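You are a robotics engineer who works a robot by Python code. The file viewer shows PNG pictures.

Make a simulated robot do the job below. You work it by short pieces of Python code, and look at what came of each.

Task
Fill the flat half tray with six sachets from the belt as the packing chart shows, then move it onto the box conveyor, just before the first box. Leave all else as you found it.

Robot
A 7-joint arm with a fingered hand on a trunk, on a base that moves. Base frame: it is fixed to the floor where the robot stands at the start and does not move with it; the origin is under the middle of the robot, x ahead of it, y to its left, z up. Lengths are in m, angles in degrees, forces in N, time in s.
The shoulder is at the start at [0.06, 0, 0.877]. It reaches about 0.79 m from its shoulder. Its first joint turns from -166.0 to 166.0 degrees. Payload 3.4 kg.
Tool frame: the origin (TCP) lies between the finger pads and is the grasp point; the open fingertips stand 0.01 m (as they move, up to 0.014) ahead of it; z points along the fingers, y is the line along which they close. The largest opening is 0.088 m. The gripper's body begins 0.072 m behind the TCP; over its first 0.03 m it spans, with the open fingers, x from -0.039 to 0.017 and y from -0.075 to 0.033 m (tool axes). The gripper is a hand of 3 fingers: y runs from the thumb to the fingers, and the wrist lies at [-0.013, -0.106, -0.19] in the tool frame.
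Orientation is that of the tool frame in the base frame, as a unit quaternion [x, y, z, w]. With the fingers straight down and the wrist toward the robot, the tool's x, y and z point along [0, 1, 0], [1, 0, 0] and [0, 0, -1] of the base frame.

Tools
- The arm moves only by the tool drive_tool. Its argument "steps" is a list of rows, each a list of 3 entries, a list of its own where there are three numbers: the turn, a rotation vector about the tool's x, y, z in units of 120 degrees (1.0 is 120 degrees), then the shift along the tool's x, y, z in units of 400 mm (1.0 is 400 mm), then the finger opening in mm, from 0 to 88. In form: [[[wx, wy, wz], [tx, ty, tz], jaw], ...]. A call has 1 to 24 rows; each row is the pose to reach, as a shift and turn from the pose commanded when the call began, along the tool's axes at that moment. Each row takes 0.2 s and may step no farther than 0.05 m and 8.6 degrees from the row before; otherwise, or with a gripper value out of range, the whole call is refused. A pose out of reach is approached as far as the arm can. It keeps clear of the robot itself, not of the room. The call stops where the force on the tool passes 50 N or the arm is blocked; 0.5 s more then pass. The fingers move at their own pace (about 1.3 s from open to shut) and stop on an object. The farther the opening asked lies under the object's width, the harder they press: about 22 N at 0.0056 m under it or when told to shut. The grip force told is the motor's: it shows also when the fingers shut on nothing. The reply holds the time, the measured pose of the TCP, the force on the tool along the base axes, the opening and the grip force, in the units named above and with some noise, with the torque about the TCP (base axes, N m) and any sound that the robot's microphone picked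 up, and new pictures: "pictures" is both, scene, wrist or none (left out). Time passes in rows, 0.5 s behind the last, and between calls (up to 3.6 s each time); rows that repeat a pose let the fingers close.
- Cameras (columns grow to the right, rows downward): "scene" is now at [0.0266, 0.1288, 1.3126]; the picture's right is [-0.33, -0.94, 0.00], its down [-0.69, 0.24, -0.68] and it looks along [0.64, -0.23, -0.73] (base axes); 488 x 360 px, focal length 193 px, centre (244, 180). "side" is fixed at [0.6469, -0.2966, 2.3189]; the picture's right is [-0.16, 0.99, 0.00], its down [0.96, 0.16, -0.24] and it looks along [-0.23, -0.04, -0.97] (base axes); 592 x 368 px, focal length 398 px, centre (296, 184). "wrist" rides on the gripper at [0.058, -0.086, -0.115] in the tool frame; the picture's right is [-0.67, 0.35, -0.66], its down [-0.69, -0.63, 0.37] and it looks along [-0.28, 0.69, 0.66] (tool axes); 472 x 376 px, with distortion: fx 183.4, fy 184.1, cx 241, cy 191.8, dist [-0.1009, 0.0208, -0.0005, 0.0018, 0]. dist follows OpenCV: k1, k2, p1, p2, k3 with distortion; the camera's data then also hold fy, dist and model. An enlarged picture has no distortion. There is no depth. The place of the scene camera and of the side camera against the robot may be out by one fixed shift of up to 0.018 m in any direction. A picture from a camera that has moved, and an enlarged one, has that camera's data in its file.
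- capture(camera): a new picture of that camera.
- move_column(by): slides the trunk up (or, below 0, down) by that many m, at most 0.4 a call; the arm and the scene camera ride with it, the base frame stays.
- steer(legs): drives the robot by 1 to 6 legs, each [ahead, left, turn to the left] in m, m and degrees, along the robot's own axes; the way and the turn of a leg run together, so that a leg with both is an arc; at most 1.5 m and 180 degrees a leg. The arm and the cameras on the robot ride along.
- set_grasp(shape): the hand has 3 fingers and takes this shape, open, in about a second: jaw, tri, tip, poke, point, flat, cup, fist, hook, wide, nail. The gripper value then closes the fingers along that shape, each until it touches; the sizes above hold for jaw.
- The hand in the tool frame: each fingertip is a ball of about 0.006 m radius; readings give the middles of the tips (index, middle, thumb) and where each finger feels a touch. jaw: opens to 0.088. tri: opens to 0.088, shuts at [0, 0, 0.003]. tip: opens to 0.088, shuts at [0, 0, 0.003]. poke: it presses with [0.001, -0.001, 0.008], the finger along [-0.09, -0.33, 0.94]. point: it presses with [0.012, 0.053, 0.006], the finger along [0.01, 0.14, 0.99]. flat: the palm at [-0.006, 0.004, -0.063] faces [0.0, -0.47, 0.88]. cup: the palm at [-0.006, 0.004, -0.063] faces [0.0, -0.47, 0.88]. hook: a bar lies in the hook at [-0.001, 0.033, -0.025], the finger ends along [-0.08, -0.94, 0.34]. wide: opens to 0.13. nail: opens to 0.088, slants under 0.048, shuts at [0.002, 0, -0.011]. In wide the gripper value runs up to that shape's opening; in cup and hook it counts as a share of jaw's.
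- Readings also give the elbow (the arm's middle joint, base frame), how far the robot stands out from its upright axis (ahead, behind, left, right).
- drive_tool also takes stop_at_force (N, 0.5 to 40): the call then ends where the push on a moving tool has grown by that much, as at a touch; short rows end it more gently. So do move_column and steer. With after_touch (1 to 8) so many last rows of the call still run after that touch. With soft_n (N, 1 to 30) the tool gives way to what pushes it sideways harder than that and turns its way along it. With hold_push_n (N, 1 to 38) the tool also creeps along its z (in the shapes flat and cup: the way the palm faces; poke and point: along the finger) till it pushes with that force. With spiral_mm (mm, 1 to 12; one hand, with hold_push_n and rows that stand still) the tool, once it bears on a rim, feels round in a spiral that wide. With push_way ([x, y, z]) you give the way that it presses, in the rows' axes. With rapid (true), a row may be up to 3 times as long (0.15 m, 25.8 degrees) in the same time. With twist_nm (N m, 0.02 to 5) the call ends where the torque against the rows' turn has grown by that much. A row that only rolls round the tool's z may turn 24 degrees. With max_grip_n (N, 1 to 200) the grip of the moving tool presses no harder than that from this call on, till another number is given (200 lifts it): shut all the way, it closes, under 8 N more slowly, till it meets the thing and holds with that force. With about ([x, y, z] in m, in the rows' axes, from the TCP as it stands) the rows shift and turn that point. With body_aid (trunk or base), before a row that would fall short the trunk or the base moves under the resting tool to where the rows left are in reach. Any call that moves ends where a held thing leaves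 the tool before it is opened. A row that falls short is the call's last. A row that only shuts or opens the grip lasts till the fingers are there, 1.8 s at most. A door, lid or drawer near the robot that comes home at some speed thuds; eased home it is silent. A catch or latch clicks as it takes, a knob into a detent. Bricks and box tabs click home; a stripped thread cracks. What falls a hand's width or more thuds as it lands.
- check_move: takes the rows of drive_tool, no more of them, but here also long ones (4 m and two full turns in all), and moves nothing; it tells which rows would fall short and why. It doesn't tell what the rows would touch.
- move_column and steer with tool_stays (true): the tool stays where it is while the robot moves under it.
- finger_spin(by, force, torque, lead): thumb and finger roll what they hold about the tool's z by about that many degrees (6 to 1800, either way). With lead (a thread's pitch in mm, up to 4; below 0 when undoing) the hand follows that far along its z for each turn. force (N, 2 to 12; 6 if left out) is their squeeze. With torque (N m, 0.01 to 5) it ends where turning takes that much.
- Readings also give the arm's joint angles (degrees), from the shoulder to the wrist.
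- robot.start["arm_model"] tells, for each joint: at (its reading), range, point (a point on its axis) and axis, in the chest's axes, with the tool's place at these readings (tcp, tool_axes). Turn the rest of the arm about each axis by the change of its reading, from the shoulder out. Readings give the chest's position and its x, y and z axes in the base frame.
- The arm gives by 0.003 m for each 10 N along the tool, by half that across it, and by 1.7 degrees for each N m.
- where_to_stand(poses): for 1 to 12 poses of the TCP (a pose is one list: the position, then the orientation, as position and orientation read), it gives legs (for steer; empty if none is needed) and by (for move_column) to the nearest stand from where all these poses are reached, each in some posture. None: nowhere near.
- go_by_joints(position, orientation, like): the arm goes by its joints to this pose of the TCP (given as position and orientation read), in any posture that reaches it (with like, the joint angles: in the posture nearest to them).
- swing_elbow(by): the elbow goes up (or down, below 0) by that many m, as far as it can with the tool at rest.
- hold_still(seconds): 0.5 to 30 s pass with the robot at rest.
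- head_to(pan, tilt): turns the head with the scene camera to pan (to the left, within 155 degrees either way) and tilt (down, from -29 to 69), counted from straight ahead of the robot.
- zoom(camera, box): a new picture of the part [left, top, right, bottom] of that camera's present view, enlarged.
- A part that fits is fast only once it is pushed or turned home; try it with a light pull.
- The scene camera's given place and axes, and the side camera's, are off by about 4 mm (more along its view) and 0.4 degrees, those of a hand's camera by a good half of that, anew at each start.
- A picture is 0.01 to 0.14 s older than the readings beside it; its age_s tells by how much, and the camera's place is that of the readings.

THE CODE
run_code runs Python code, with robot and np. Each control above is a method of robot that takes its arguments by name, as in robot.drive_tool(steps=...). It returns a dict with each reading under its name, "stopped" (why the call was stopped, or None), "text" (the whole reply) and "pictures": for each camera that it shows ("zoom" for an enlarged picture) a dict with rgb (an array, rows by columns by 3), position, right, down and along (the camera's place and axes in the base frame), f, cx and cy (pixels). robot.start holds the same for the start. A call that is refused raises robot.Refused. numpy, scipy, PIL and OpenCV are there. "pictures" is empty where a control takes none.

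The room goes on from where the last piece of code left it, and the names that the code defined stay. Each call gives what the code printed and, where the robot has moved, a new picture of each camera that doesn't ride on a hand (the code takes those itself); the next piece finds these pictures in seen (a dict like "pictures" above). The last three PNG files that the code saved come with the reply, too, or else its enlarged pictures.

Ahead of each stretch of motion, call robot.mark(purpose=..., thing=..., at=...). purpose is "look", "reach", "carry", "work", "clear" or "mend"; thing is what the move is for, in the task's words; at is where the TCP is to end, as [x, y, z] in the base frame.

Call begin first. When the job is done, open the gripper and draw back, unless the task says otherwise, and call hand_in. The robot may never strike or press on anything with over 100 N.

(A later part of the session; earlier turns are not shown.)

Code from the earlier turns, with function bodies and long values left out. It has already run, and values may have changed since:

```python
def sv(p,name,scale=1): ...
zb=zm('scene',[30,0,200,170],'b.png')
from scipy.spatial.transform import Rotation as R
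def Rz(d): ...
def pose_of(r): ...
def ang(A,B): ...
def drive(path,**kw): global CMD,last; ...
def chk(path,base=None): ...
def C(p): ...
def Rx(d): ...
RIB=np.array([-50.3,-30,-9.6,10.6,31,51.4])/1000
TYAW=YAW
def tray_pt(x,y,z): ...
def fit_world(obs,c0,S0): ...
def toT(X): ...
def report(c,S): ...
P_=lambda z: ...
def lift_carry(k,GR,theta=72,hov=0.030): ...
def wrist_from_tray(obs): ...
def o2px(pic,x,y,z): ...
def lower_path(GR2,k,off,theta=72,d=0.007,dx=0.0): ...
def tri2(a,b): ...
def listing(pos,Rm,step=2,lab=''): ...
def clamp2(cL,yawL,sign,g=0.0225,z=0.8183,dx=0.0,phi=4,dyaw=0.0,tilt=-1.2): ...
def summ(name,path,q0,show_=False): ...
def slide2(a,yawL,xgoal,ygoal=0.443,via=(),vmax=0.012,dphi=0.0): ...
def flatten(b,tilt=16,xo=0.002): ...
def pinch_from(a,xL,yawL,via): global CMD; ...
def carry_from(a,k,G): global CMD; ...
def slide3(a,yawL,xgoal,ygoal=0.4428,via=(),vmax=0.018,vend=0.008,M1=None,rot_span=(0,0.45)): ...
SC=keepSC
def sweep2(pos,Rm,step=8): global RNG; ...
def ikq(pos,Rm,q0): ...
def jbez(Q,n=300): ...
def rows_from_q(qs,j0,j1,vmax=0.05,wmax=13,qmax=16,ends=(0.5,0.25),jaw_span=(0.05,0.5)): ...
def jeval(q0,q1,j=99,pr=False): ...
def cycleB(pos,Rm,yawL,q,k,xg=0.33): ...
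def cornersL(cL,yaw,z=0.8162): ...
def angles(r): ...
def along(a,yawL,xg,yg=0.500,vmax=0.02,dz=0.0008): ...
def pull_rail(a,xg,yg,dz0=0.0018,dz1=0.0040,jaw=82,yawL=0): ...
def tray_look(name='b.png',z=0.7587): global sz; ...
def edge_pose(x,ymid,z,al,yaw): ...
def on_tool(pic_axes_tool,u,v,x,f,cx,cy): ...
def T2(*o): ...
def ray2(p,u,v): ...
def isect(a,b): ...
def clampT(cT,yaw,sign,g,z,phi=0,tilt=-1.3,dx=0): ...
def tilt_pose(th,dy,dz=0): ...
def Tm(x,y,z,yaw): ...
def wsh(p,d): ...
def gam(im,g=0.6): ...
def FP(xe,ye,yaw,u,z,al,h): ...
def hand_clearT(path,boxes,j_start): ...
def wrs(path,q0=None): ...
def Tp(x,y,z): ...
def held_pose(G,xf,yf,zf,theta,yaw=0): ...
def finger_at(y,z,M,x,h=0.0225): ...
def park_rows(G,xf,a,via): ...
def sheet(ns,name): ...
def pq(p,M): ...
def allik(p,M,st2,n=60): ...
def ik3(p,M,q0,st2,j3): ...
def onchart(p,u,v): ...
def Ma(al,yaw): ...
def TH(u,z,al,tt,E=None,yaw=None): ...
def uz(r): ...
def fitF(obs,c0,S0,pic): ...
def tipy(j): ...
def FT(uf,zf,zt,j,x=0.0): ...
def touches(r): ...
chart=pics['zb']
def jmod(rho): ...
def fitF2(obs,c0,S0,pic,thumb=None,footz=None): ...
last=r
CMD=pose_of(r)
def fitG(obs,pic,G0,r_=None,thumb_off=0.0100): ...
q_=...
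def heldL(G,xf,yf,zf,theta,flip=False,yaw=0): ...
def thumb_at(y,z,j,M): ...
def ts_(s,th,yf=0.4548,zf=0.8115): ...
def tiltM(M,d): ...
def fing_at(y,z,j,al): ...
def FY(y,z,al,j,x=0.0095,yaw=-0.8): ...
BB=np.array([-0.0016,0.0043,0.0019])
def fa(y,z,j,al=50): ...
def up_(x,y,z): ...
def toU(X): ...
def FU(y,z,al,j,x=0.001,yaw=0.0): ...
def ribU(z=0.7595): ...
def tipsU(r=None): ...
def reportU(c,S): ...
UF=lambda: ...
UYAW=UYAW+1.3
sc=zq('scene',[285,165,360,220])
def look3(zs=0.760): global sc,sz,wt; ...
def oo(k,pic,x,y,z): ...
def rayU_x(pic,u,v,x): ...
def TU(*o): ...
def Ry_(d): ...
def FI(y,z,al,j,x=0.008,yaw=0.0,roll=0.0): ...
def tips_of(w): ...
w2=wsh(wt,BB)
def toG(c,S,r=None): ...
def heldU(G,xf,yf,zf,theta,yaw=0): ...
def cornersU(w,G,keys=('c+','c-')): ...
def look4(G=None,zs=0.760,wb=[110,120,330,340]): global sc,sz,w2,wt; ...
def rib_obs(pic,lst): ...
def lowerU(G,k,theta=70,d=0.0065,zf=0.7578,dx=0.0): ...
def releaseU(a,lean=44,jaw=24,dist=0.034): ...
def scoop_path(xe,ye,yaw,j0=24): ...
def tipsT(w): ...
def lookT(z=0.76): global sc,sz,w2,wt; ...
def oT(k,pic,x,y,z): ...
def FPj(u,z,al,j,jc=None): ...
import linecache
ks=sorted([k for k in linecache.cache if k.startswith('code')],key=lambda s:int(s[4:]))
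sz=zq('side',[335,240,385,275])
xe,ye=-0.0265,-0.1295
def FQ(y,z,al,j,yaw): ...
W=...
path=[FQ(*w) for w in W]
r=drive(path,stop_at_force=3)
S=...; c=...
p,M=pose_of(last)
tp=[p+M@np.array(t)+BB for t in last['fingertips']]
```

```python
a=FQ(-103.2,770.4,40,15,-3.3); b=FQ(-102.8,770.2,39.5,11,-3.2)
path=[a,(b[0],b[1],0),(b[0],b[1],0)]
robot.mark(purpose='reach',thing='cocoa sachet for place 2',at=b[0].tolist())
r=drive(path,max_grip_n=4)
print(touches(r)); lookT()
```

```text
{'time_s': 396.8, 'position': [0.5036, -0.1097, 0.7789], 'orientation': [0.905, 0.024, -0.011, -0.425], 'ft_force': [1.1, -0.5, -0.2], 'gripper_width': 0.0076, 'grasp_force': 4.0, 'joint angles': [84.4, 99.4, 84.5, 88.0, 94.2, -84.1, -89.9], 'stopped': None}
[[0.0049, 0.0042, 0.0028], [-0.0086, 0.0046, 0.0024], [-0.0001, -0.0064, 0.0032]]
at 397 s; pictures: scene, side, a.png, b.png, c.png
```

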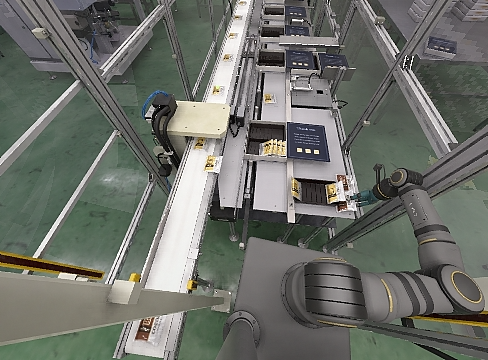

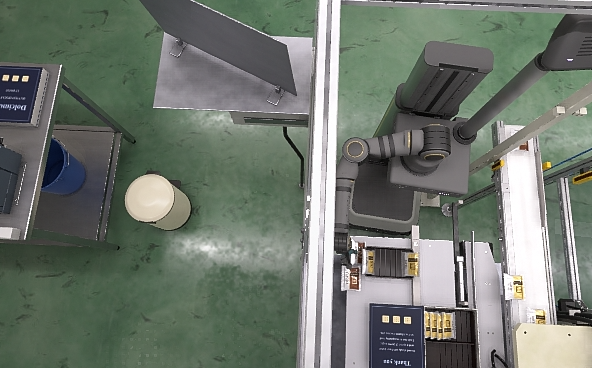

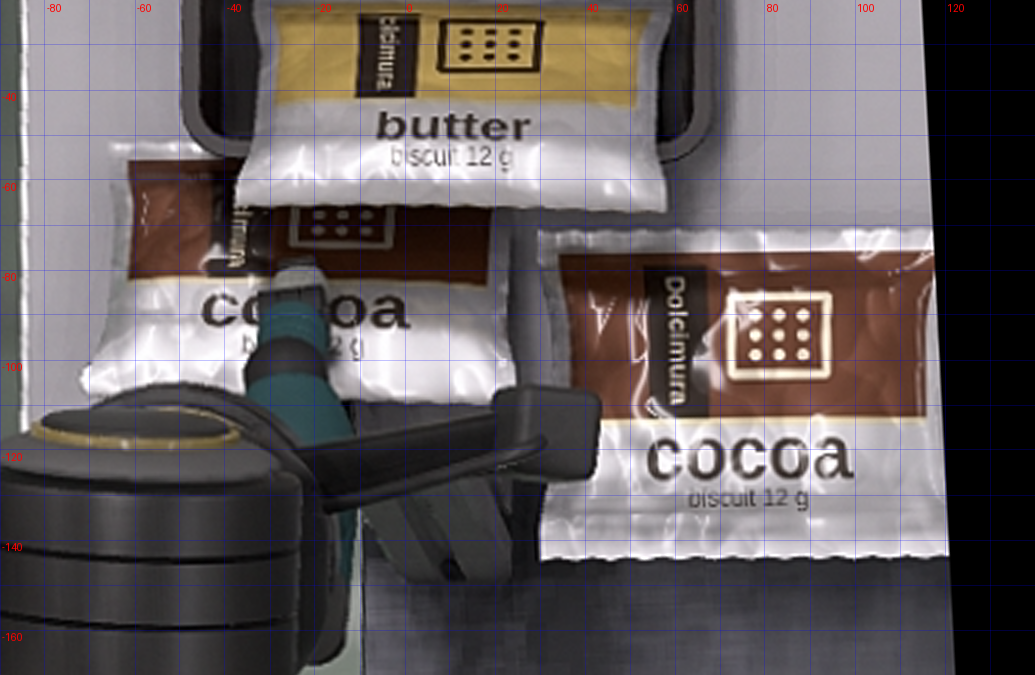

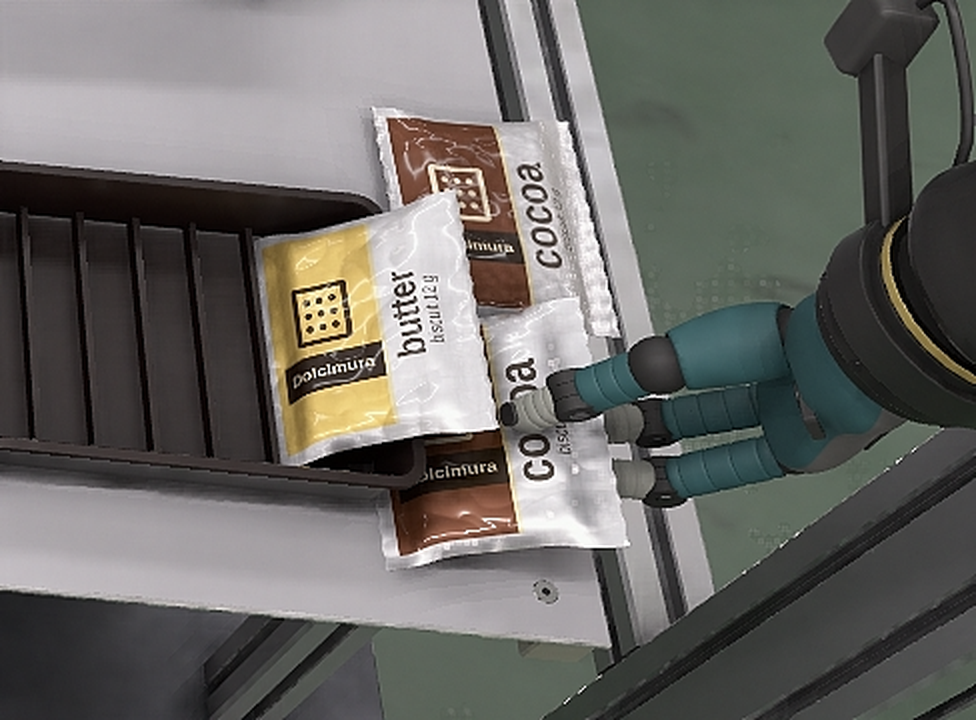

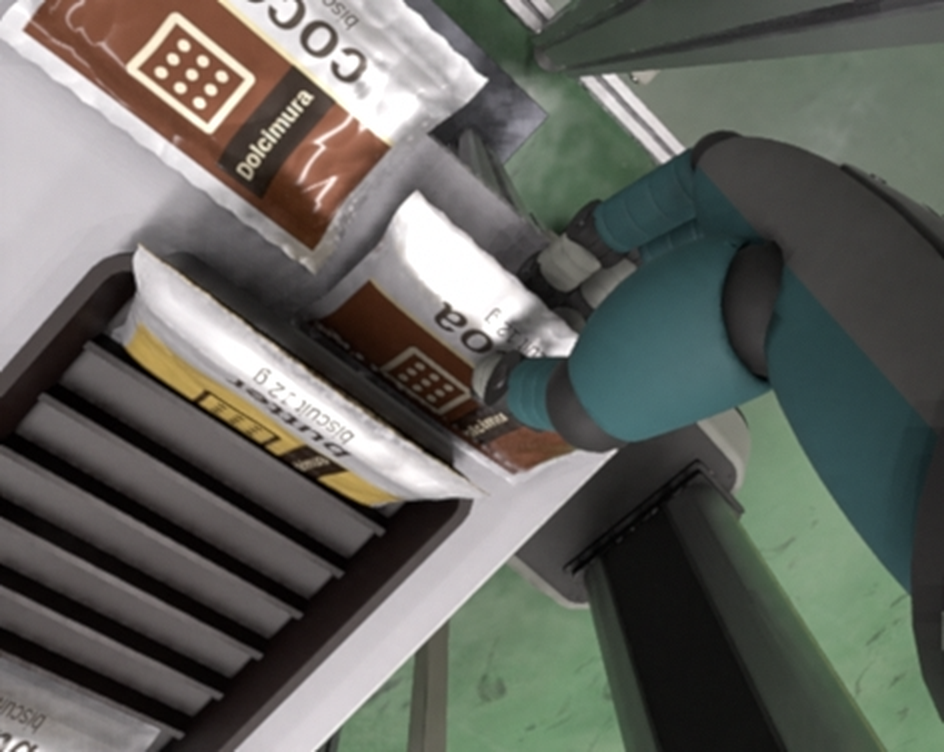

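```python
from scipy.interpolate import PchipInterpolator, CubicSpline
c,S=fit_world([oT('c-',sz,-65.7,-51.5,.76),oT('w-',sz,-72,-105,.76),('c-',sc,385,570),('w-',sc,628,546),('w+',sc,577,298),('w+',w2,414,191),('c-',w2,511,483)],tray_pt(-0.022,-0.085,0.772),Rz(TYAW-3)@Rx(-35))
report(c,S); G=toG(c,S)
def spl(poses,j=0,vmax=0.025,wmax=6,ends=(0.3,0.3)):
    "rows along a smooth spline through tool poses (first = start)"
    from scipy.spatial.transform import RotationSpline
    P=np.array([p[0] for p in poses]); Rs=R.from_matrix(np.array([p[1] for p in poses]))
    d=np.array([max(np.linalg.norm(P[i+1]-P[i])/vmax,ang(poses[i][1],poses[i+1][1])/wmax,1e-3) for i in range(len(P)-1)])
    t=np.r_[0,np.cumsum(d)]; cp=CubicSpline(t,P,bc_type='natural'); rv=CubicSpline(t,np.array([R.from_matrix(p[1]@poses[0][1].T).as_rotvec() for p in poses]),bc_type='natural')
    for n in range(2,200):
        w=np.ones(n); w[0]=ends[0]; w[-1]=min(w[-1],ends[1])
        if n>4:
            if ends[0]<1: w[1]=(1+ends[0])/2
            if ends[1]<1: w[-2]=(1+ends[1])/2
        if w.sum()>=t[-1]*1.03: break
    ts=np.cumsum(w)/w.sum()*t[-1]
    js=np.interp(ts,t,j) if np.ndim(j) else [j]*n
    return [(cp(x),R.from_rotvec(rv(x)).as_matrix()@poses[0][1],float(q)) for x,q in zip(ts,js)]
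def footpose(G,x,y,z,th,yaw=0): return held_pose(G,x/1000,y/1000,z/1000,th,yaw)
def cornersT(w,G,keys=('c+','c-')): return [(toT(w[0]+BB+w[1]@(G[0]+G[1]@np.array(SC[k])))*1000).round(0) for k in keys]
hov=heldU(G,0,RIB[1]-0.0013-0.0065,0.780,70)
poses=[CMD,footpose(G,-20,-62,758,38,-3),footpose(G,-20,-80,770,48,-2.5),footpose(G,-19,-94,790,58,-2),footpose(G,-14,-91,813,65,-1.5),footpose(G,-4,-66,826,69,-1),footpose(G,6,-30,816,70,-0.5),footpose(G,10.5,-9,795,70,-0.3),hov]
path=spl(poses,0,vmax=0.022,wmax=5,ends=(0.25,0.3))
for w in path: print(cornersT(w,G,('c+','c-','w+')))
print(chk(path)); qs=wrs(path)
```

```text
res [-1.5  0.2 -1.2  0.7  0.   1.1 -1.  -1.1  0.9  0.6  0.1  1.1 -1.2  1.1]
c+ [ 26.5 -56.  748. ]
c- [-66.3 -51.5 751.3]
w+ [  25.2 -115.1  790.7]
w- [ -67.6 -110.7  794.1]
tilt 35.9
G [ 0.9 -2.9 18.8] angle -3.8 x axis [0.999 0.022 0.03 ]
[array([ 26., -58., 752.]), array([-67., -54., 754.]), array([  24., -117.,  796.])]
[array([ 27., -67., 761.]), array([-66., -62., 760.]), array([  23., -124.,  806.])]
[array([ 27., -76., 767.]), array([-66., -72., 766.]), array([  23., -129.,  817.])]
[array([ 26., -83., 771.]), array([-66., -79., 771.]), array([  24., -131.,  826.])]
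[array([ 26., -91., 779.]), array([-66., -87., 779.]), array([  25., -134.,  837.])]
[array([ 28., -96., 791.]), array([-65., -93., 791.]), array([  26., -134.,  854.])]
[array([ 31., -95., 808.]), array([-62., -92., 807.]), array([  30., -128.,  873.])]
[array([ 36., -84., 821.]), array([-57., -82., 821.]), array([  36., -112.,  888.])]
[array([ 43., -66., 826.]), array([-50., -64., 826.]), array([ 42., -92., 894.])]
[array([ 49., -46., 823.]), array([-44., -45., 823.]), array([ 48., -71., 892.])]
[array([ 53., -27., 814.]), array([-40., -26., 814.]), array([ 53., -52., 882.])]
[array([ 57., -11., 799.]), array([-36., -11., 799.]), array([ 56., -36., 867.])]
[array([ 57.,  -6., 786.]), array([-36.,  -6., 786.]), array([ 57., -31., 855.])]
[array([ 57.,  -5., 780.]), array([-36.,  -4., 780.]), array([ 57., -30., 849.])]
every row is in reach
fingertips at the last pose, as now bent (base frame): [[0.534, -0.039, 0.823], [0.52, -0.042, 0.822], [0.527, -0.022, 0.828]]
min wrist y -0.188, elbow y -0.186
at 401 s; pictures: scene, side
```

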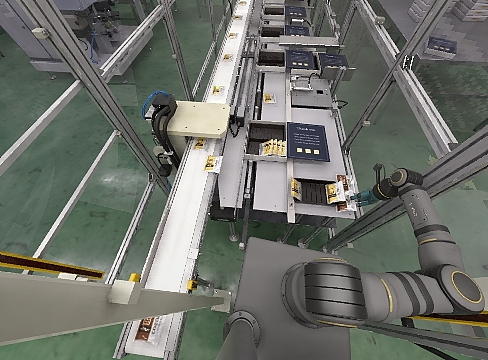

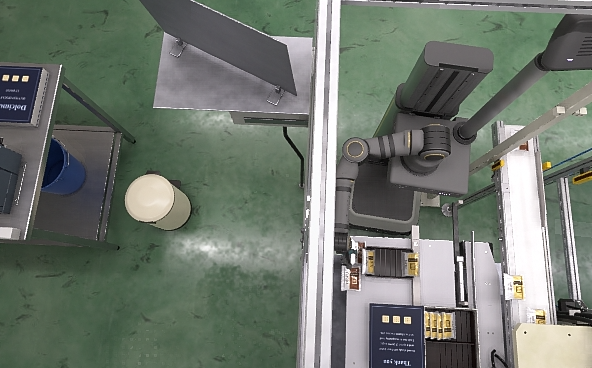

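```python
def squareG(G):
    a=np.arctan2(G[1][1,1],G[1][2,1]); yv=np.array([0,np.sin(a),np.cos(a)]); xv=np.array([1.,0,0])
    return (G[0],np.array([xv,yv,np.cross(xv,yv)]).T)
G=squareG(G); G=(G[0]-np.array([0,0,0.001]),G[1]); print(cornersT((*pose_of(last),0),G))
hov=heldU(G,0,RIB[1]-0.0013-0.0065,0.780,70)
poses=[CMD,footpose(G,-20,-62,759,38,-3),footpose(G,-20,-80,771,48,-2.5),footpose(G,-19,-94,790,58,-2),footpose(G,-14,-91,813,65,-1.5),footpose(G,-4,-66,826,69,-1),footpose(G,6,-30,816,70,-0.5),footpose(G,10.5,-9,795,70,-0.3),hov]
path=spl(poses,0,vmax=0.022,wmax=5,ends=(0.25,0.3))
robot.mark(purpose='carry',thing='cocoa sachet to place 2 in the tray',at=hov[0].tolist())
r=drive(path)
print(touches(r)); look4(G)
```

```text
[array([ 28., -57., 750.]), array([-65., -52., 750.])]
{'time_s': 404.2, 'position': [0.5273, -0.0314, 0.8289], 'orientation': [0.989, 0.052, -0.008, -0.14], 'ft_force': [0.2, 0.6, 0.0], 'gripper_width': 0.0062, 'grasp_force': 4.2, 'joint angles': [68.1, 82.8, 81.6, 108.9, 77.1, -91.7, -54.9], 'stopped': None}
[[0.0046, 0.0038, 0.0024], [-0.0094, 0.0054, 0.003], [-0.0001, -0.0034, 0.0031]]
at 404 s; pictures: scene, side, a.png, b.png, c.png
```

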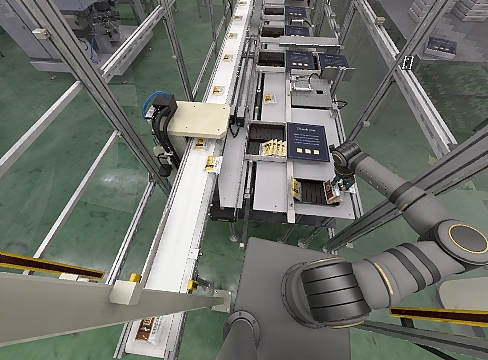

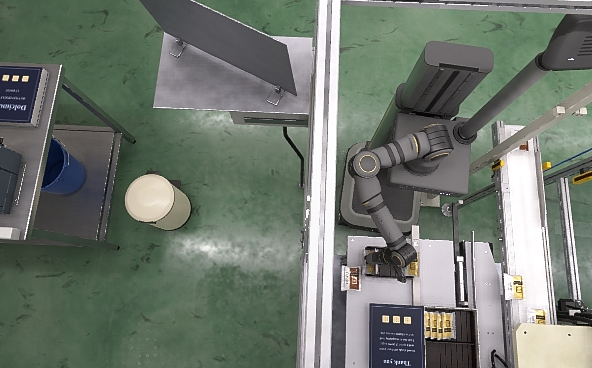

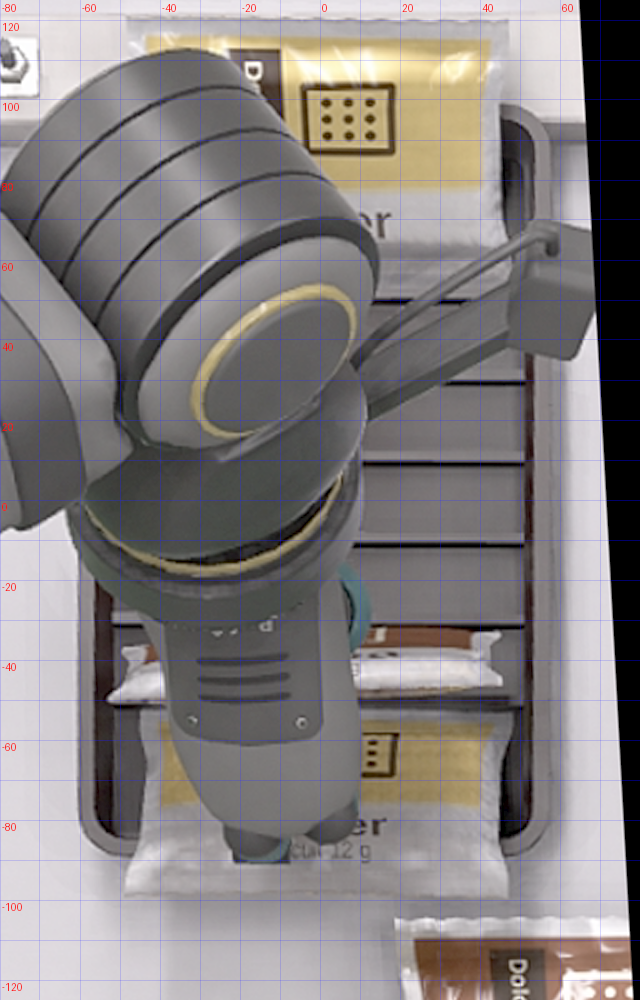

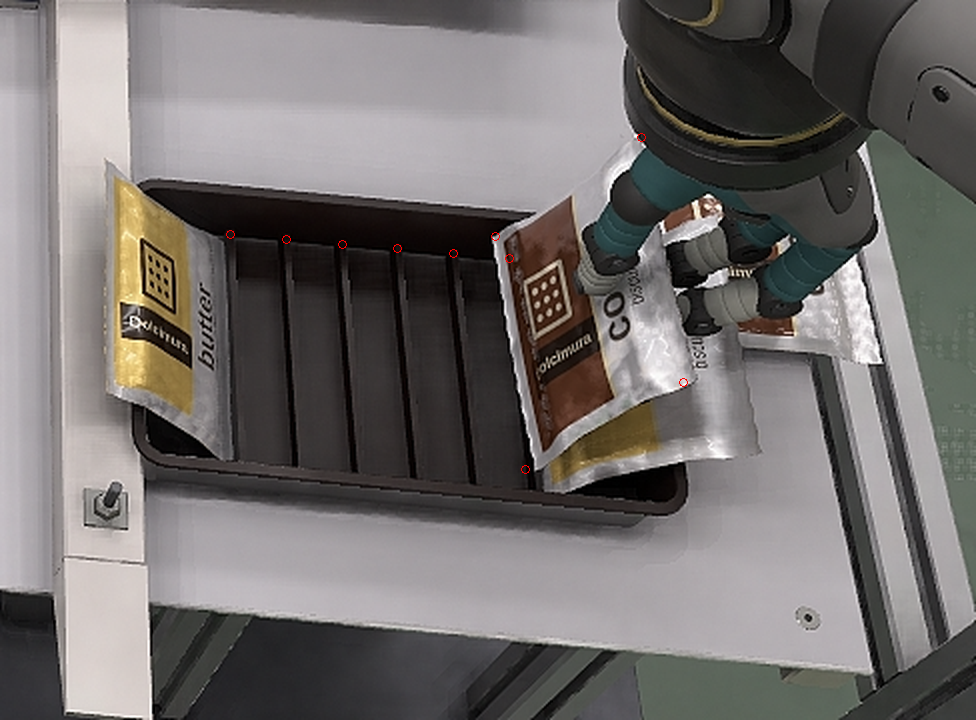

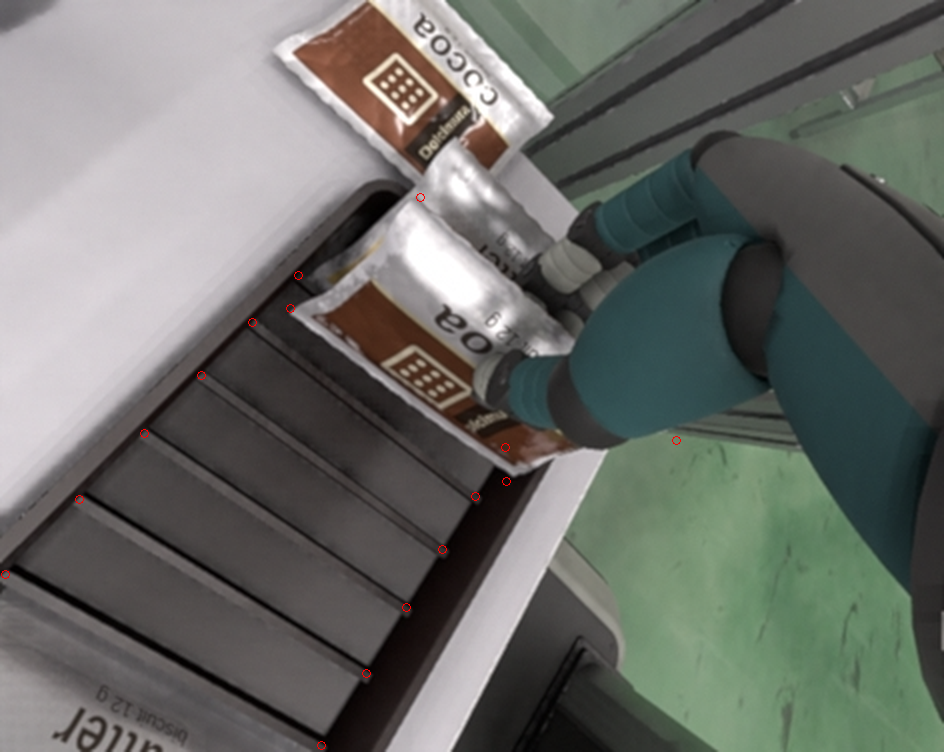

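```python
ob=[oo('c+',sz,45,-33,.76),oo('c-',sz,-50,-37,.76),oo('w-',sz,-54,-50,.76),oo('w+',sz,45,-46.5,.76),('c+',sc,493,237),('c-',sc,535,471),('w-',sc,693,385)]
c,S=fit_world(ob,up_(0,-0.05,0.814),Rz(UYAW)@Rx(-70)); reportU(c,S); Ga=toG(c,S)
c,S=fit_world(ob+[('c+',w2,289,313),('c-',w2,515,474),('w+',w2,412,193)],up_(0,-0.05,0.814),Rz(UYAW)@Rx(-70)); reportU(c,S); Gb=toG(c,S)
```

```text
res [-0.2  0.2  0.2  1.1  0.2 -0.1  0.4 -0.6  0.1  0.6 -0.4  0.5  0.8 -0.6]
c+ [ 45.7 -37.1 779.5]
c- [-47.2 -40.6 779.7]
w+ [ 46.8 -62.8 847.8]
w- [-46.1 -66.4 848. ]
tilt 69.3
G [ 0.9 -1.  18. ] angle -4.5 x axis [ 0.999 -0.037  0.011]
res [ 0.  -0.   0.2  0.9  0.1  0.2  0.6 -0.2 -0.3  0.9 -0.1  0.5  1.  -1.1  0.4 -0.4 -1.1  0.1  1.   0.6]
c+ [ 45.5 -36.8 779.3]
c- [-47.4 -40.8 780. ]
w+ [ 47.2 -62.6 847.6]
w- [-45.7 -66.5 848.3]
tilt 69.3
G [ 1.  -1.1 18. ] angle -4.5 x axis [ 0.999 -0.039  0.019]
at 404 s; pictures: none, as the robot has not moved
```

```python
G=Gb
path,plc=lowerU(G,1,zf=0.7588)
robot.mark(purpose='carry',thing='cocoa sachet into place 2',at=plc[0].tolist())
r=drive(path+[(plc[0],plc[1],0)])
p,M=pose_of(r); print('foot',cornersU((p,M),G), touches(r))
look4(G)
```

```text
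[array([ 46.3, -37.7, 776.1]), array([-46.7, -39.3, 776.4])]
[array([ 46.6, -38.2, 771. ]), array([-46.4, -38.2, 771. ])]
[array([ 46.5, -37.9, 764.9]), array([-46.5, -37.9, 764.9])]
[array([ 46.5, -37.8, 760.6]), array([-46.5, -37.8, 760.6])]
[array([ 46.5, -37.8, 758.8]), array([-46.5, -37.8, 758.8])]
{'time_s': 405.6, 'position': [0.5279, -0.0289, 0.8073], 'orientation': [0.991, 0.033, 0.0, -0.133], 'ft_force': [0.3, -0.3, -0.3], 'gripper_width': 0.0062, 'grasp_force': 4.2, 'joint angles': [67.0, 83.9, 79.1, 109.0, 74.9, -91.0, -50.7], 'stopped': None}
foot [array([ 47.7, -37.1, 757.8]), array([-45.3, -37.3, 757.7])] [[0.0057, 0.0038, 0.0031], [-0.0088, 0.0049, 0.0031], [0.0001, -0.0047, 0.0029]]
at 406 s; pictures: scene, side, a.png, b.png, c.png
```

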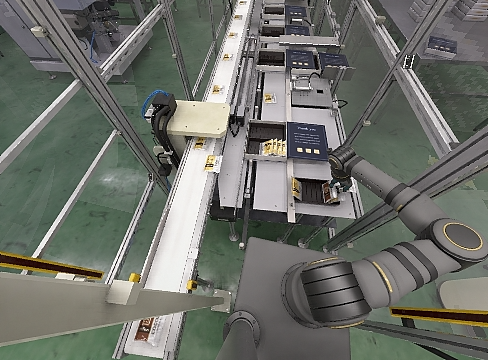

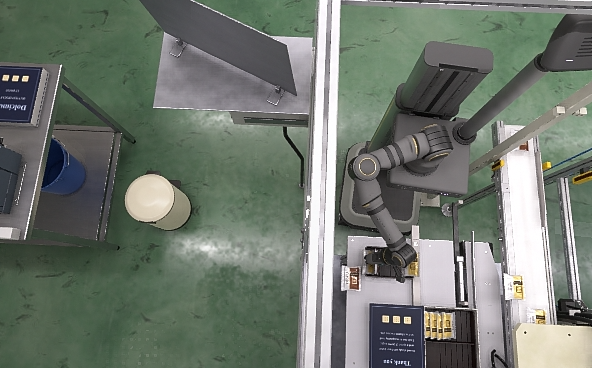

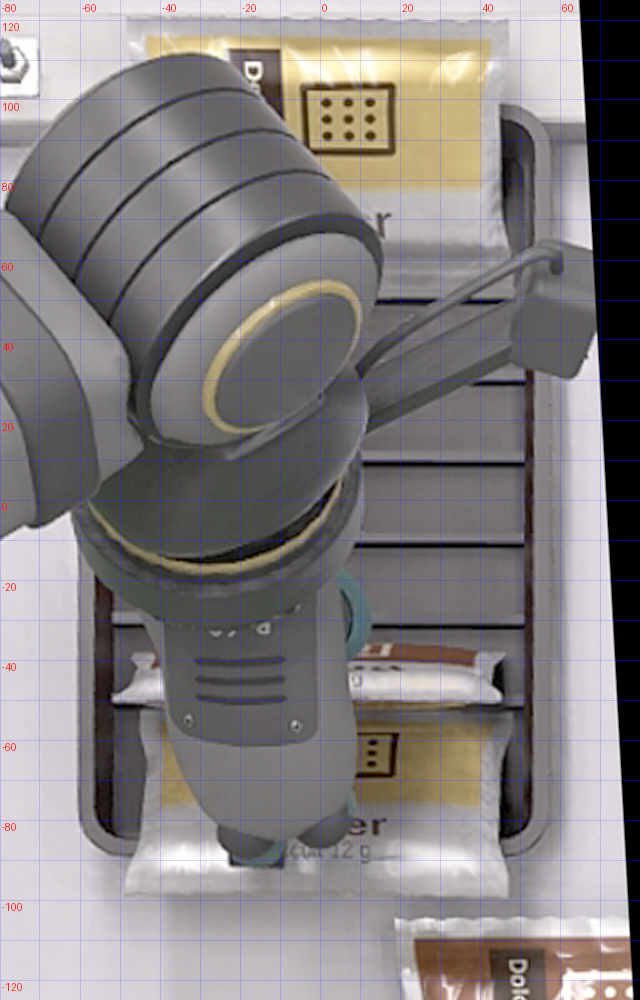

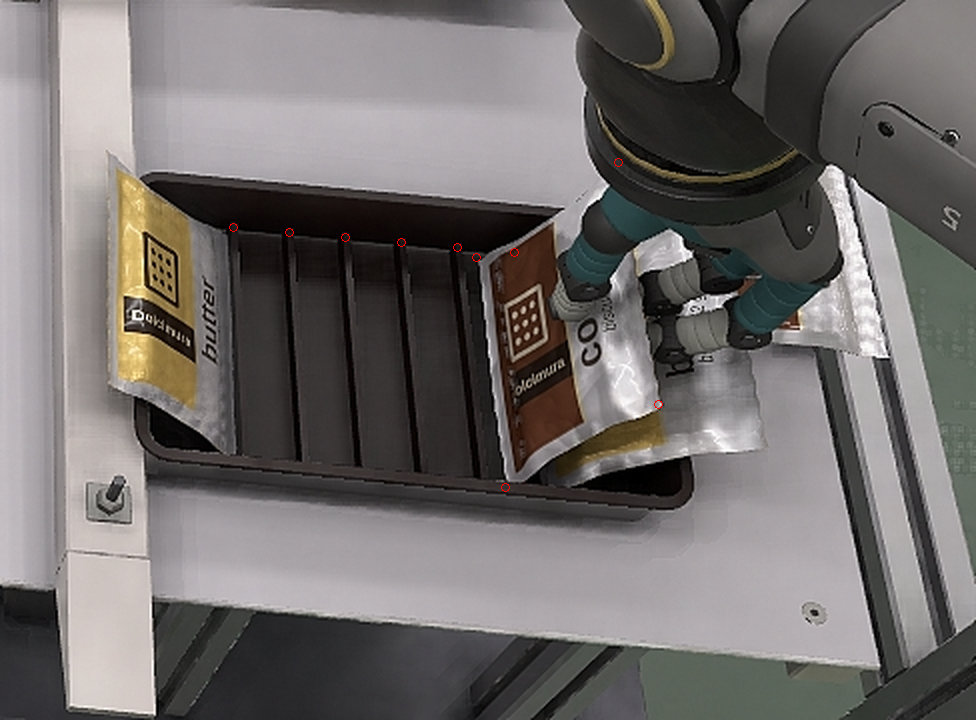

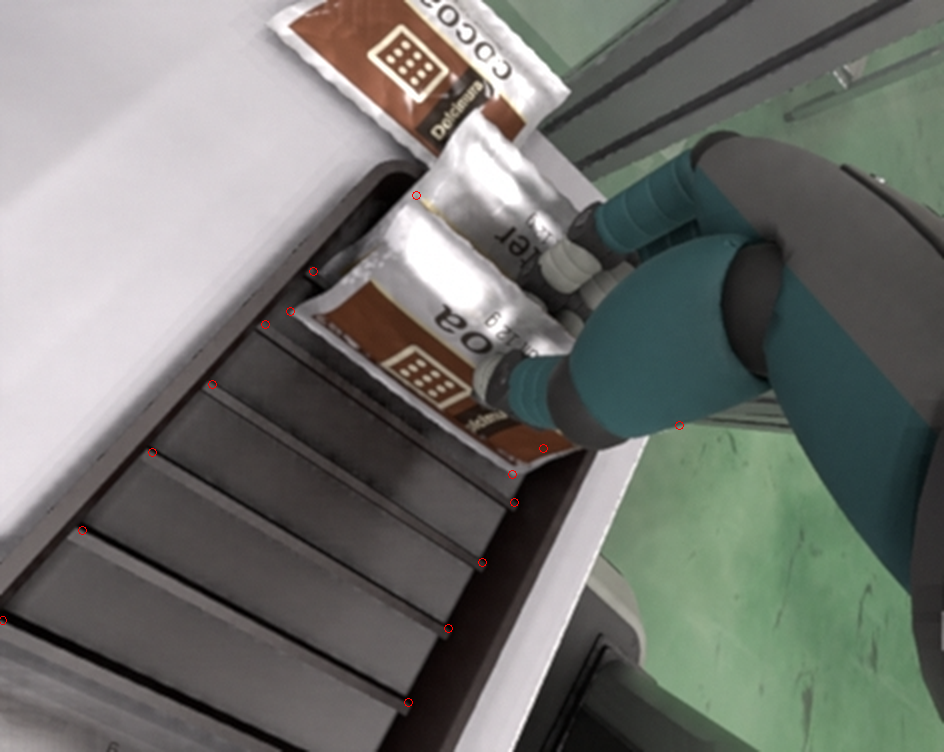

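```python
path=releaseU(CMD,lean=42,dist=0.030)
robot.mark(purpose='clear',thing='cocoa sachet in place 2',at=path[-1][0].tolist())
r=drive(path)
print(touches(r),tipsU())
look4()
```

```text
{'time_s': 408.2, 'position': [0.5317, -0.0536, 0.8274], 'orientation': [0.991, 0.033, 0.0, -0.133], 'ft_force': [0.2, 0.1, 0.0], 'gripper_width': 0.0226, 'grasp_force': 0.0, 'joint angles': [69.6, 81.7, 81.1, 107.6, 77.0, -90.9, -55.2], 'stopped': None}
[None, None, None] [array([  5.2, -97.3, 821.9]), array([ -9.4, -96.2, 821.6]), array([  0.2, -60.7, 831.2])]
at 408 s; pictures: scene, side, a.png, b.png, c.png
```

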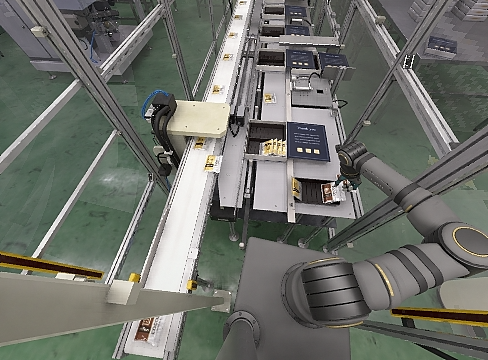

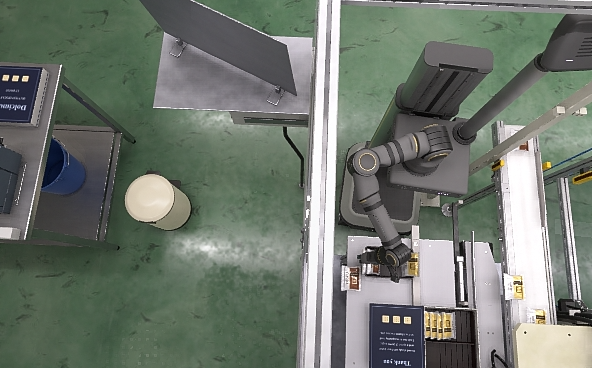

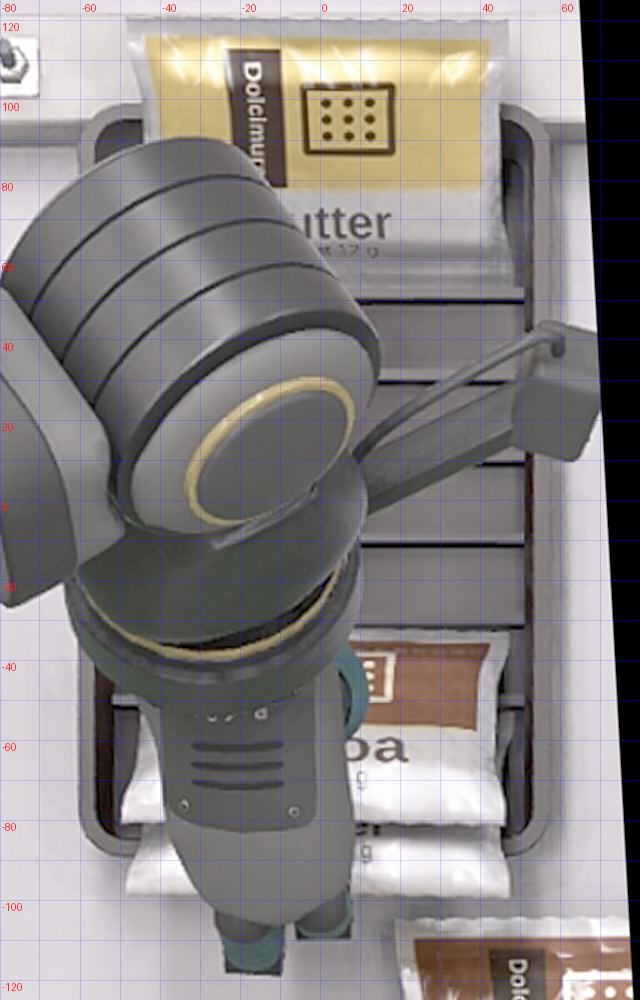

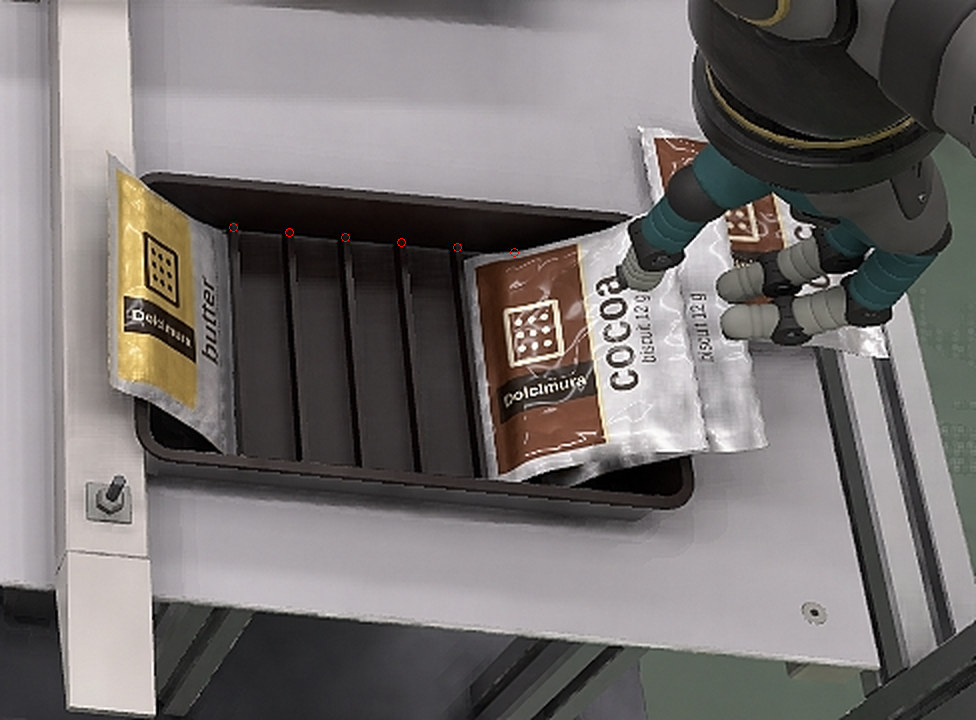

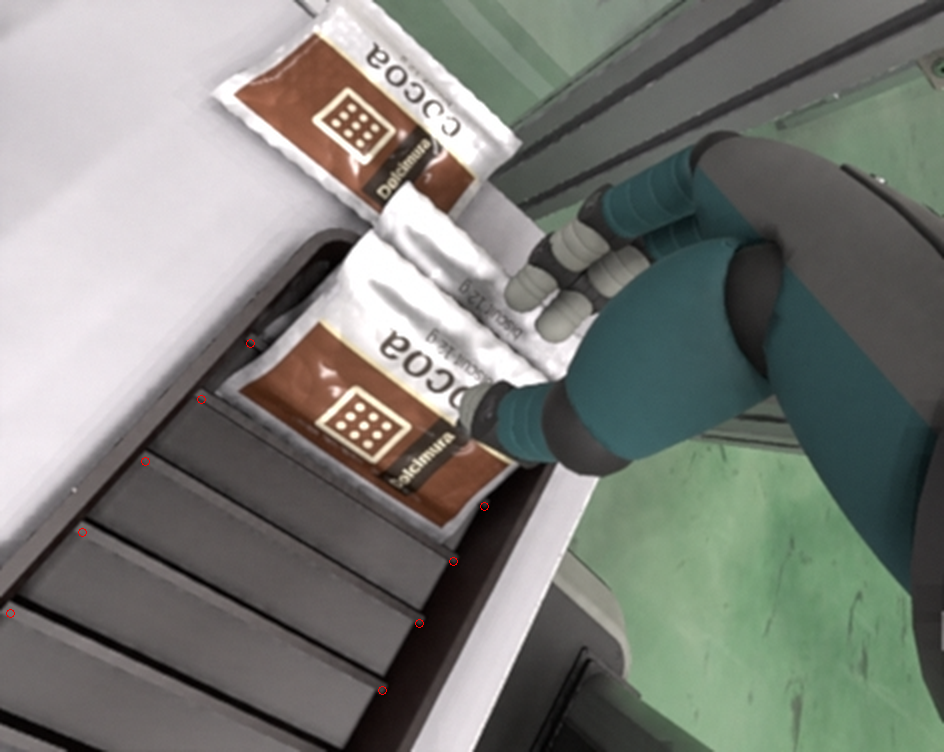

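```python
pics={k:v for k,v in globals().items() if isinstance(v,dict) and 'rgb' in v}
sv(chart,'a.png',2.5); sv(zb,'b.png',2.5); sv(q_,'c.png',2)
```

```text
at 408 s; pictures: a.png, b.png, c.png
```

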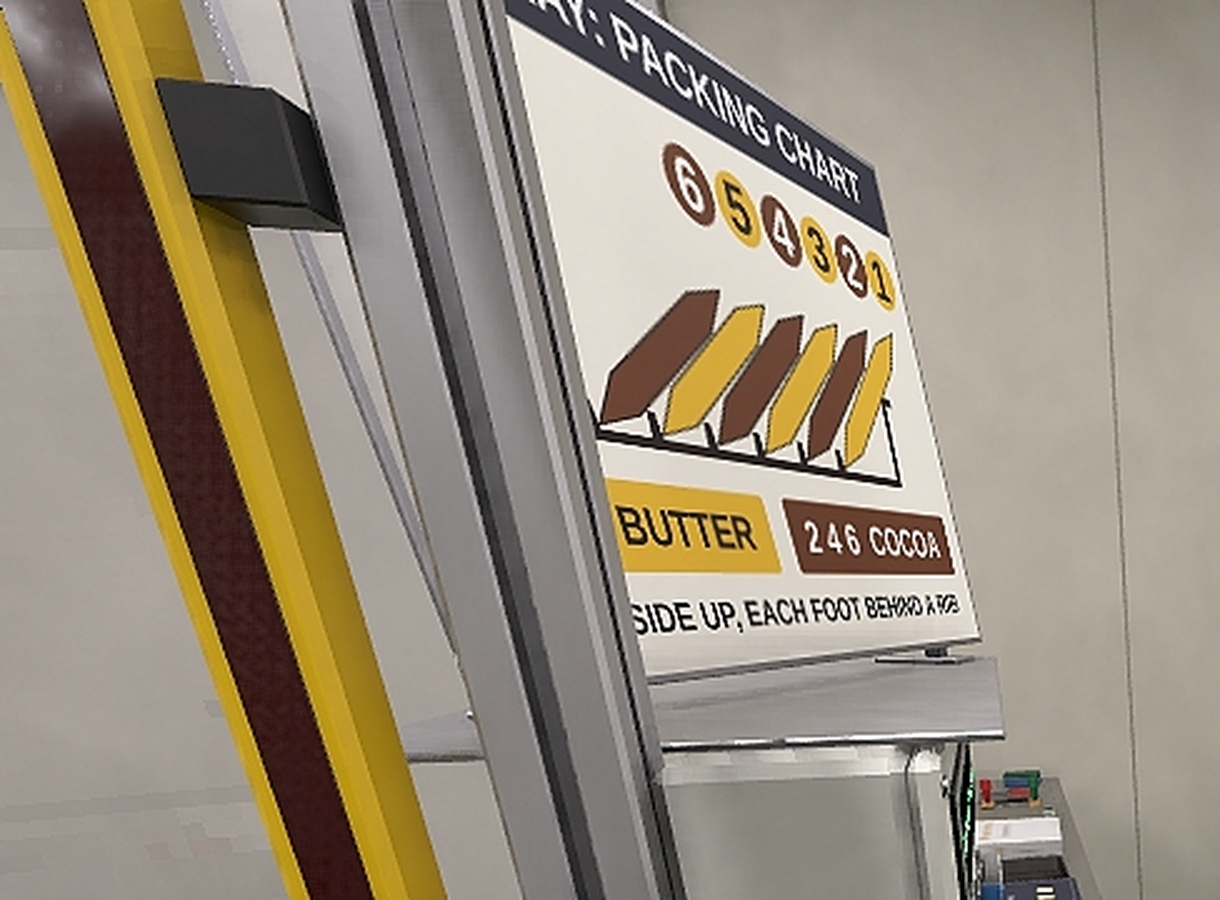

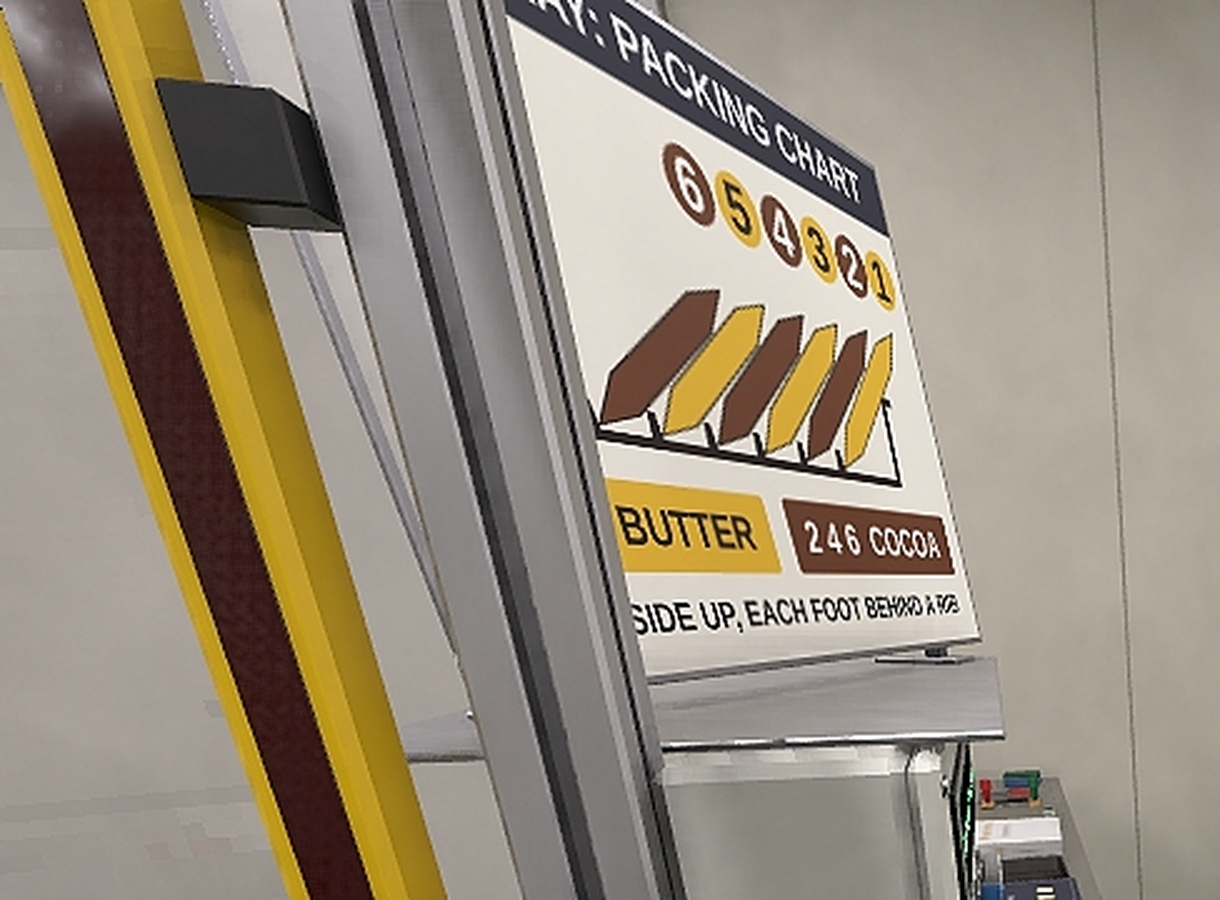

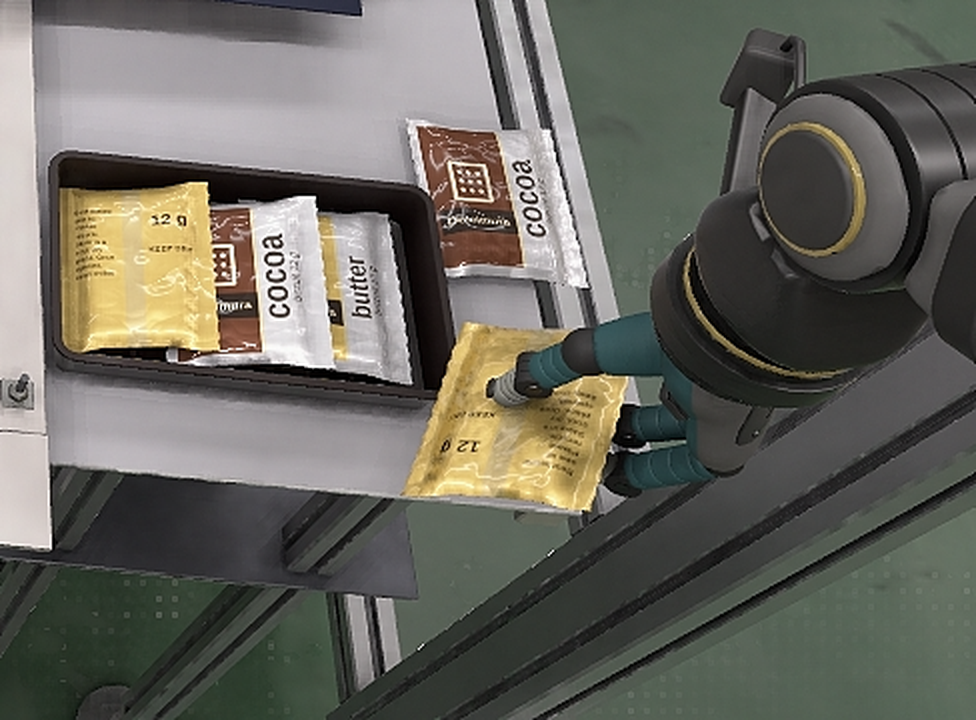

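```python
wf=robot.capture(camera='wrist')['pictures']['wrist']; sv(wf,'a.png',2.5)
for i in range(184,192):
    s_=''.join(linecache.cache['code%d'%i][2])
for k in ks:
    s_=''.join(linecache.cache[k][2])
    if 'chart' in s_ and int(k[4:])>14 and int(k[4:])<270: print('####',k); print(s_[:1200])
```

```text
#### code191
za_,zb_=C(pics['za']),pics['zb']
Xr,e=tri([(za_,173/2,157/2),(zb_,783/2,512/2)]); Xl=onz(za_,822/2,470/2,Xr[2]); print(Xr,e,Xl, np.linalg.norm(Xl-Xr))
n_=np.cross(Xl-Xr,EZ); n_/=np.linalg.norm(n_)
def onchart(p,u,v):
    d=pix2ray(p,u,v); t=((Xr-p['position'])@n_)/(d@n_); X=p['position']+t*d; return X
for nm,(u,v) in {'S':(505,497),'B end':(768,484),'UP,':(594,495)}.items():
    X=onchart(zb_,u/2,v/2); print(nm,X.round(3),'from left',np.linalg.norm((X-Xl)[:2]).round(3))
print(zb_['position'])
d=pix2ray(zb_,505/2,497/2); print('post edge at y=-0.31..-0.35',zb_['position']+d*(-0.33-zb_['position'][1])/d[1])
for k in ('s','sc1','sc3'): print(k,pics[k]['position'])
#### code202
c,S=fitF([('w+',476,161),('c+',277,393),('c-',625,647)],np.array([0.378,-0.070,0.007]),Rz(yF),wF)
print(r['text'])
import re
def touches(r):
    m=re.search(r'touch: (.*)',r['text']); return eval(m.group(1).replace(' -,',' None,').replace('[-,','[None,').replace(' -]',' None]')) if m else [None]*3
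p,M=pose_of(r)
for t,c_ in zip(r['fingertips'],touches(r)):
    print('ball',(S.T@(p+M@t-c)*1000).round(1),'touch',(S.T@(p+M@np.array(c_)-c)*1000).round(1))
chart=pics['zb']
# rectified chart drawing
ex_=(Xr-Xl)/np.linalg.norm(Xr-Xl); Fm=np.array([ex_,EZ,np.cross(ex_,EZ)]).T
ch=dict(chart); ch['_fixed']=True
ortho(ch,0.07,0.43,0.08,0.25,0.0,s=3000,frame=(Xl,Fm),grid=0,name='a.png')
at 408 s; pictures: a.png
```

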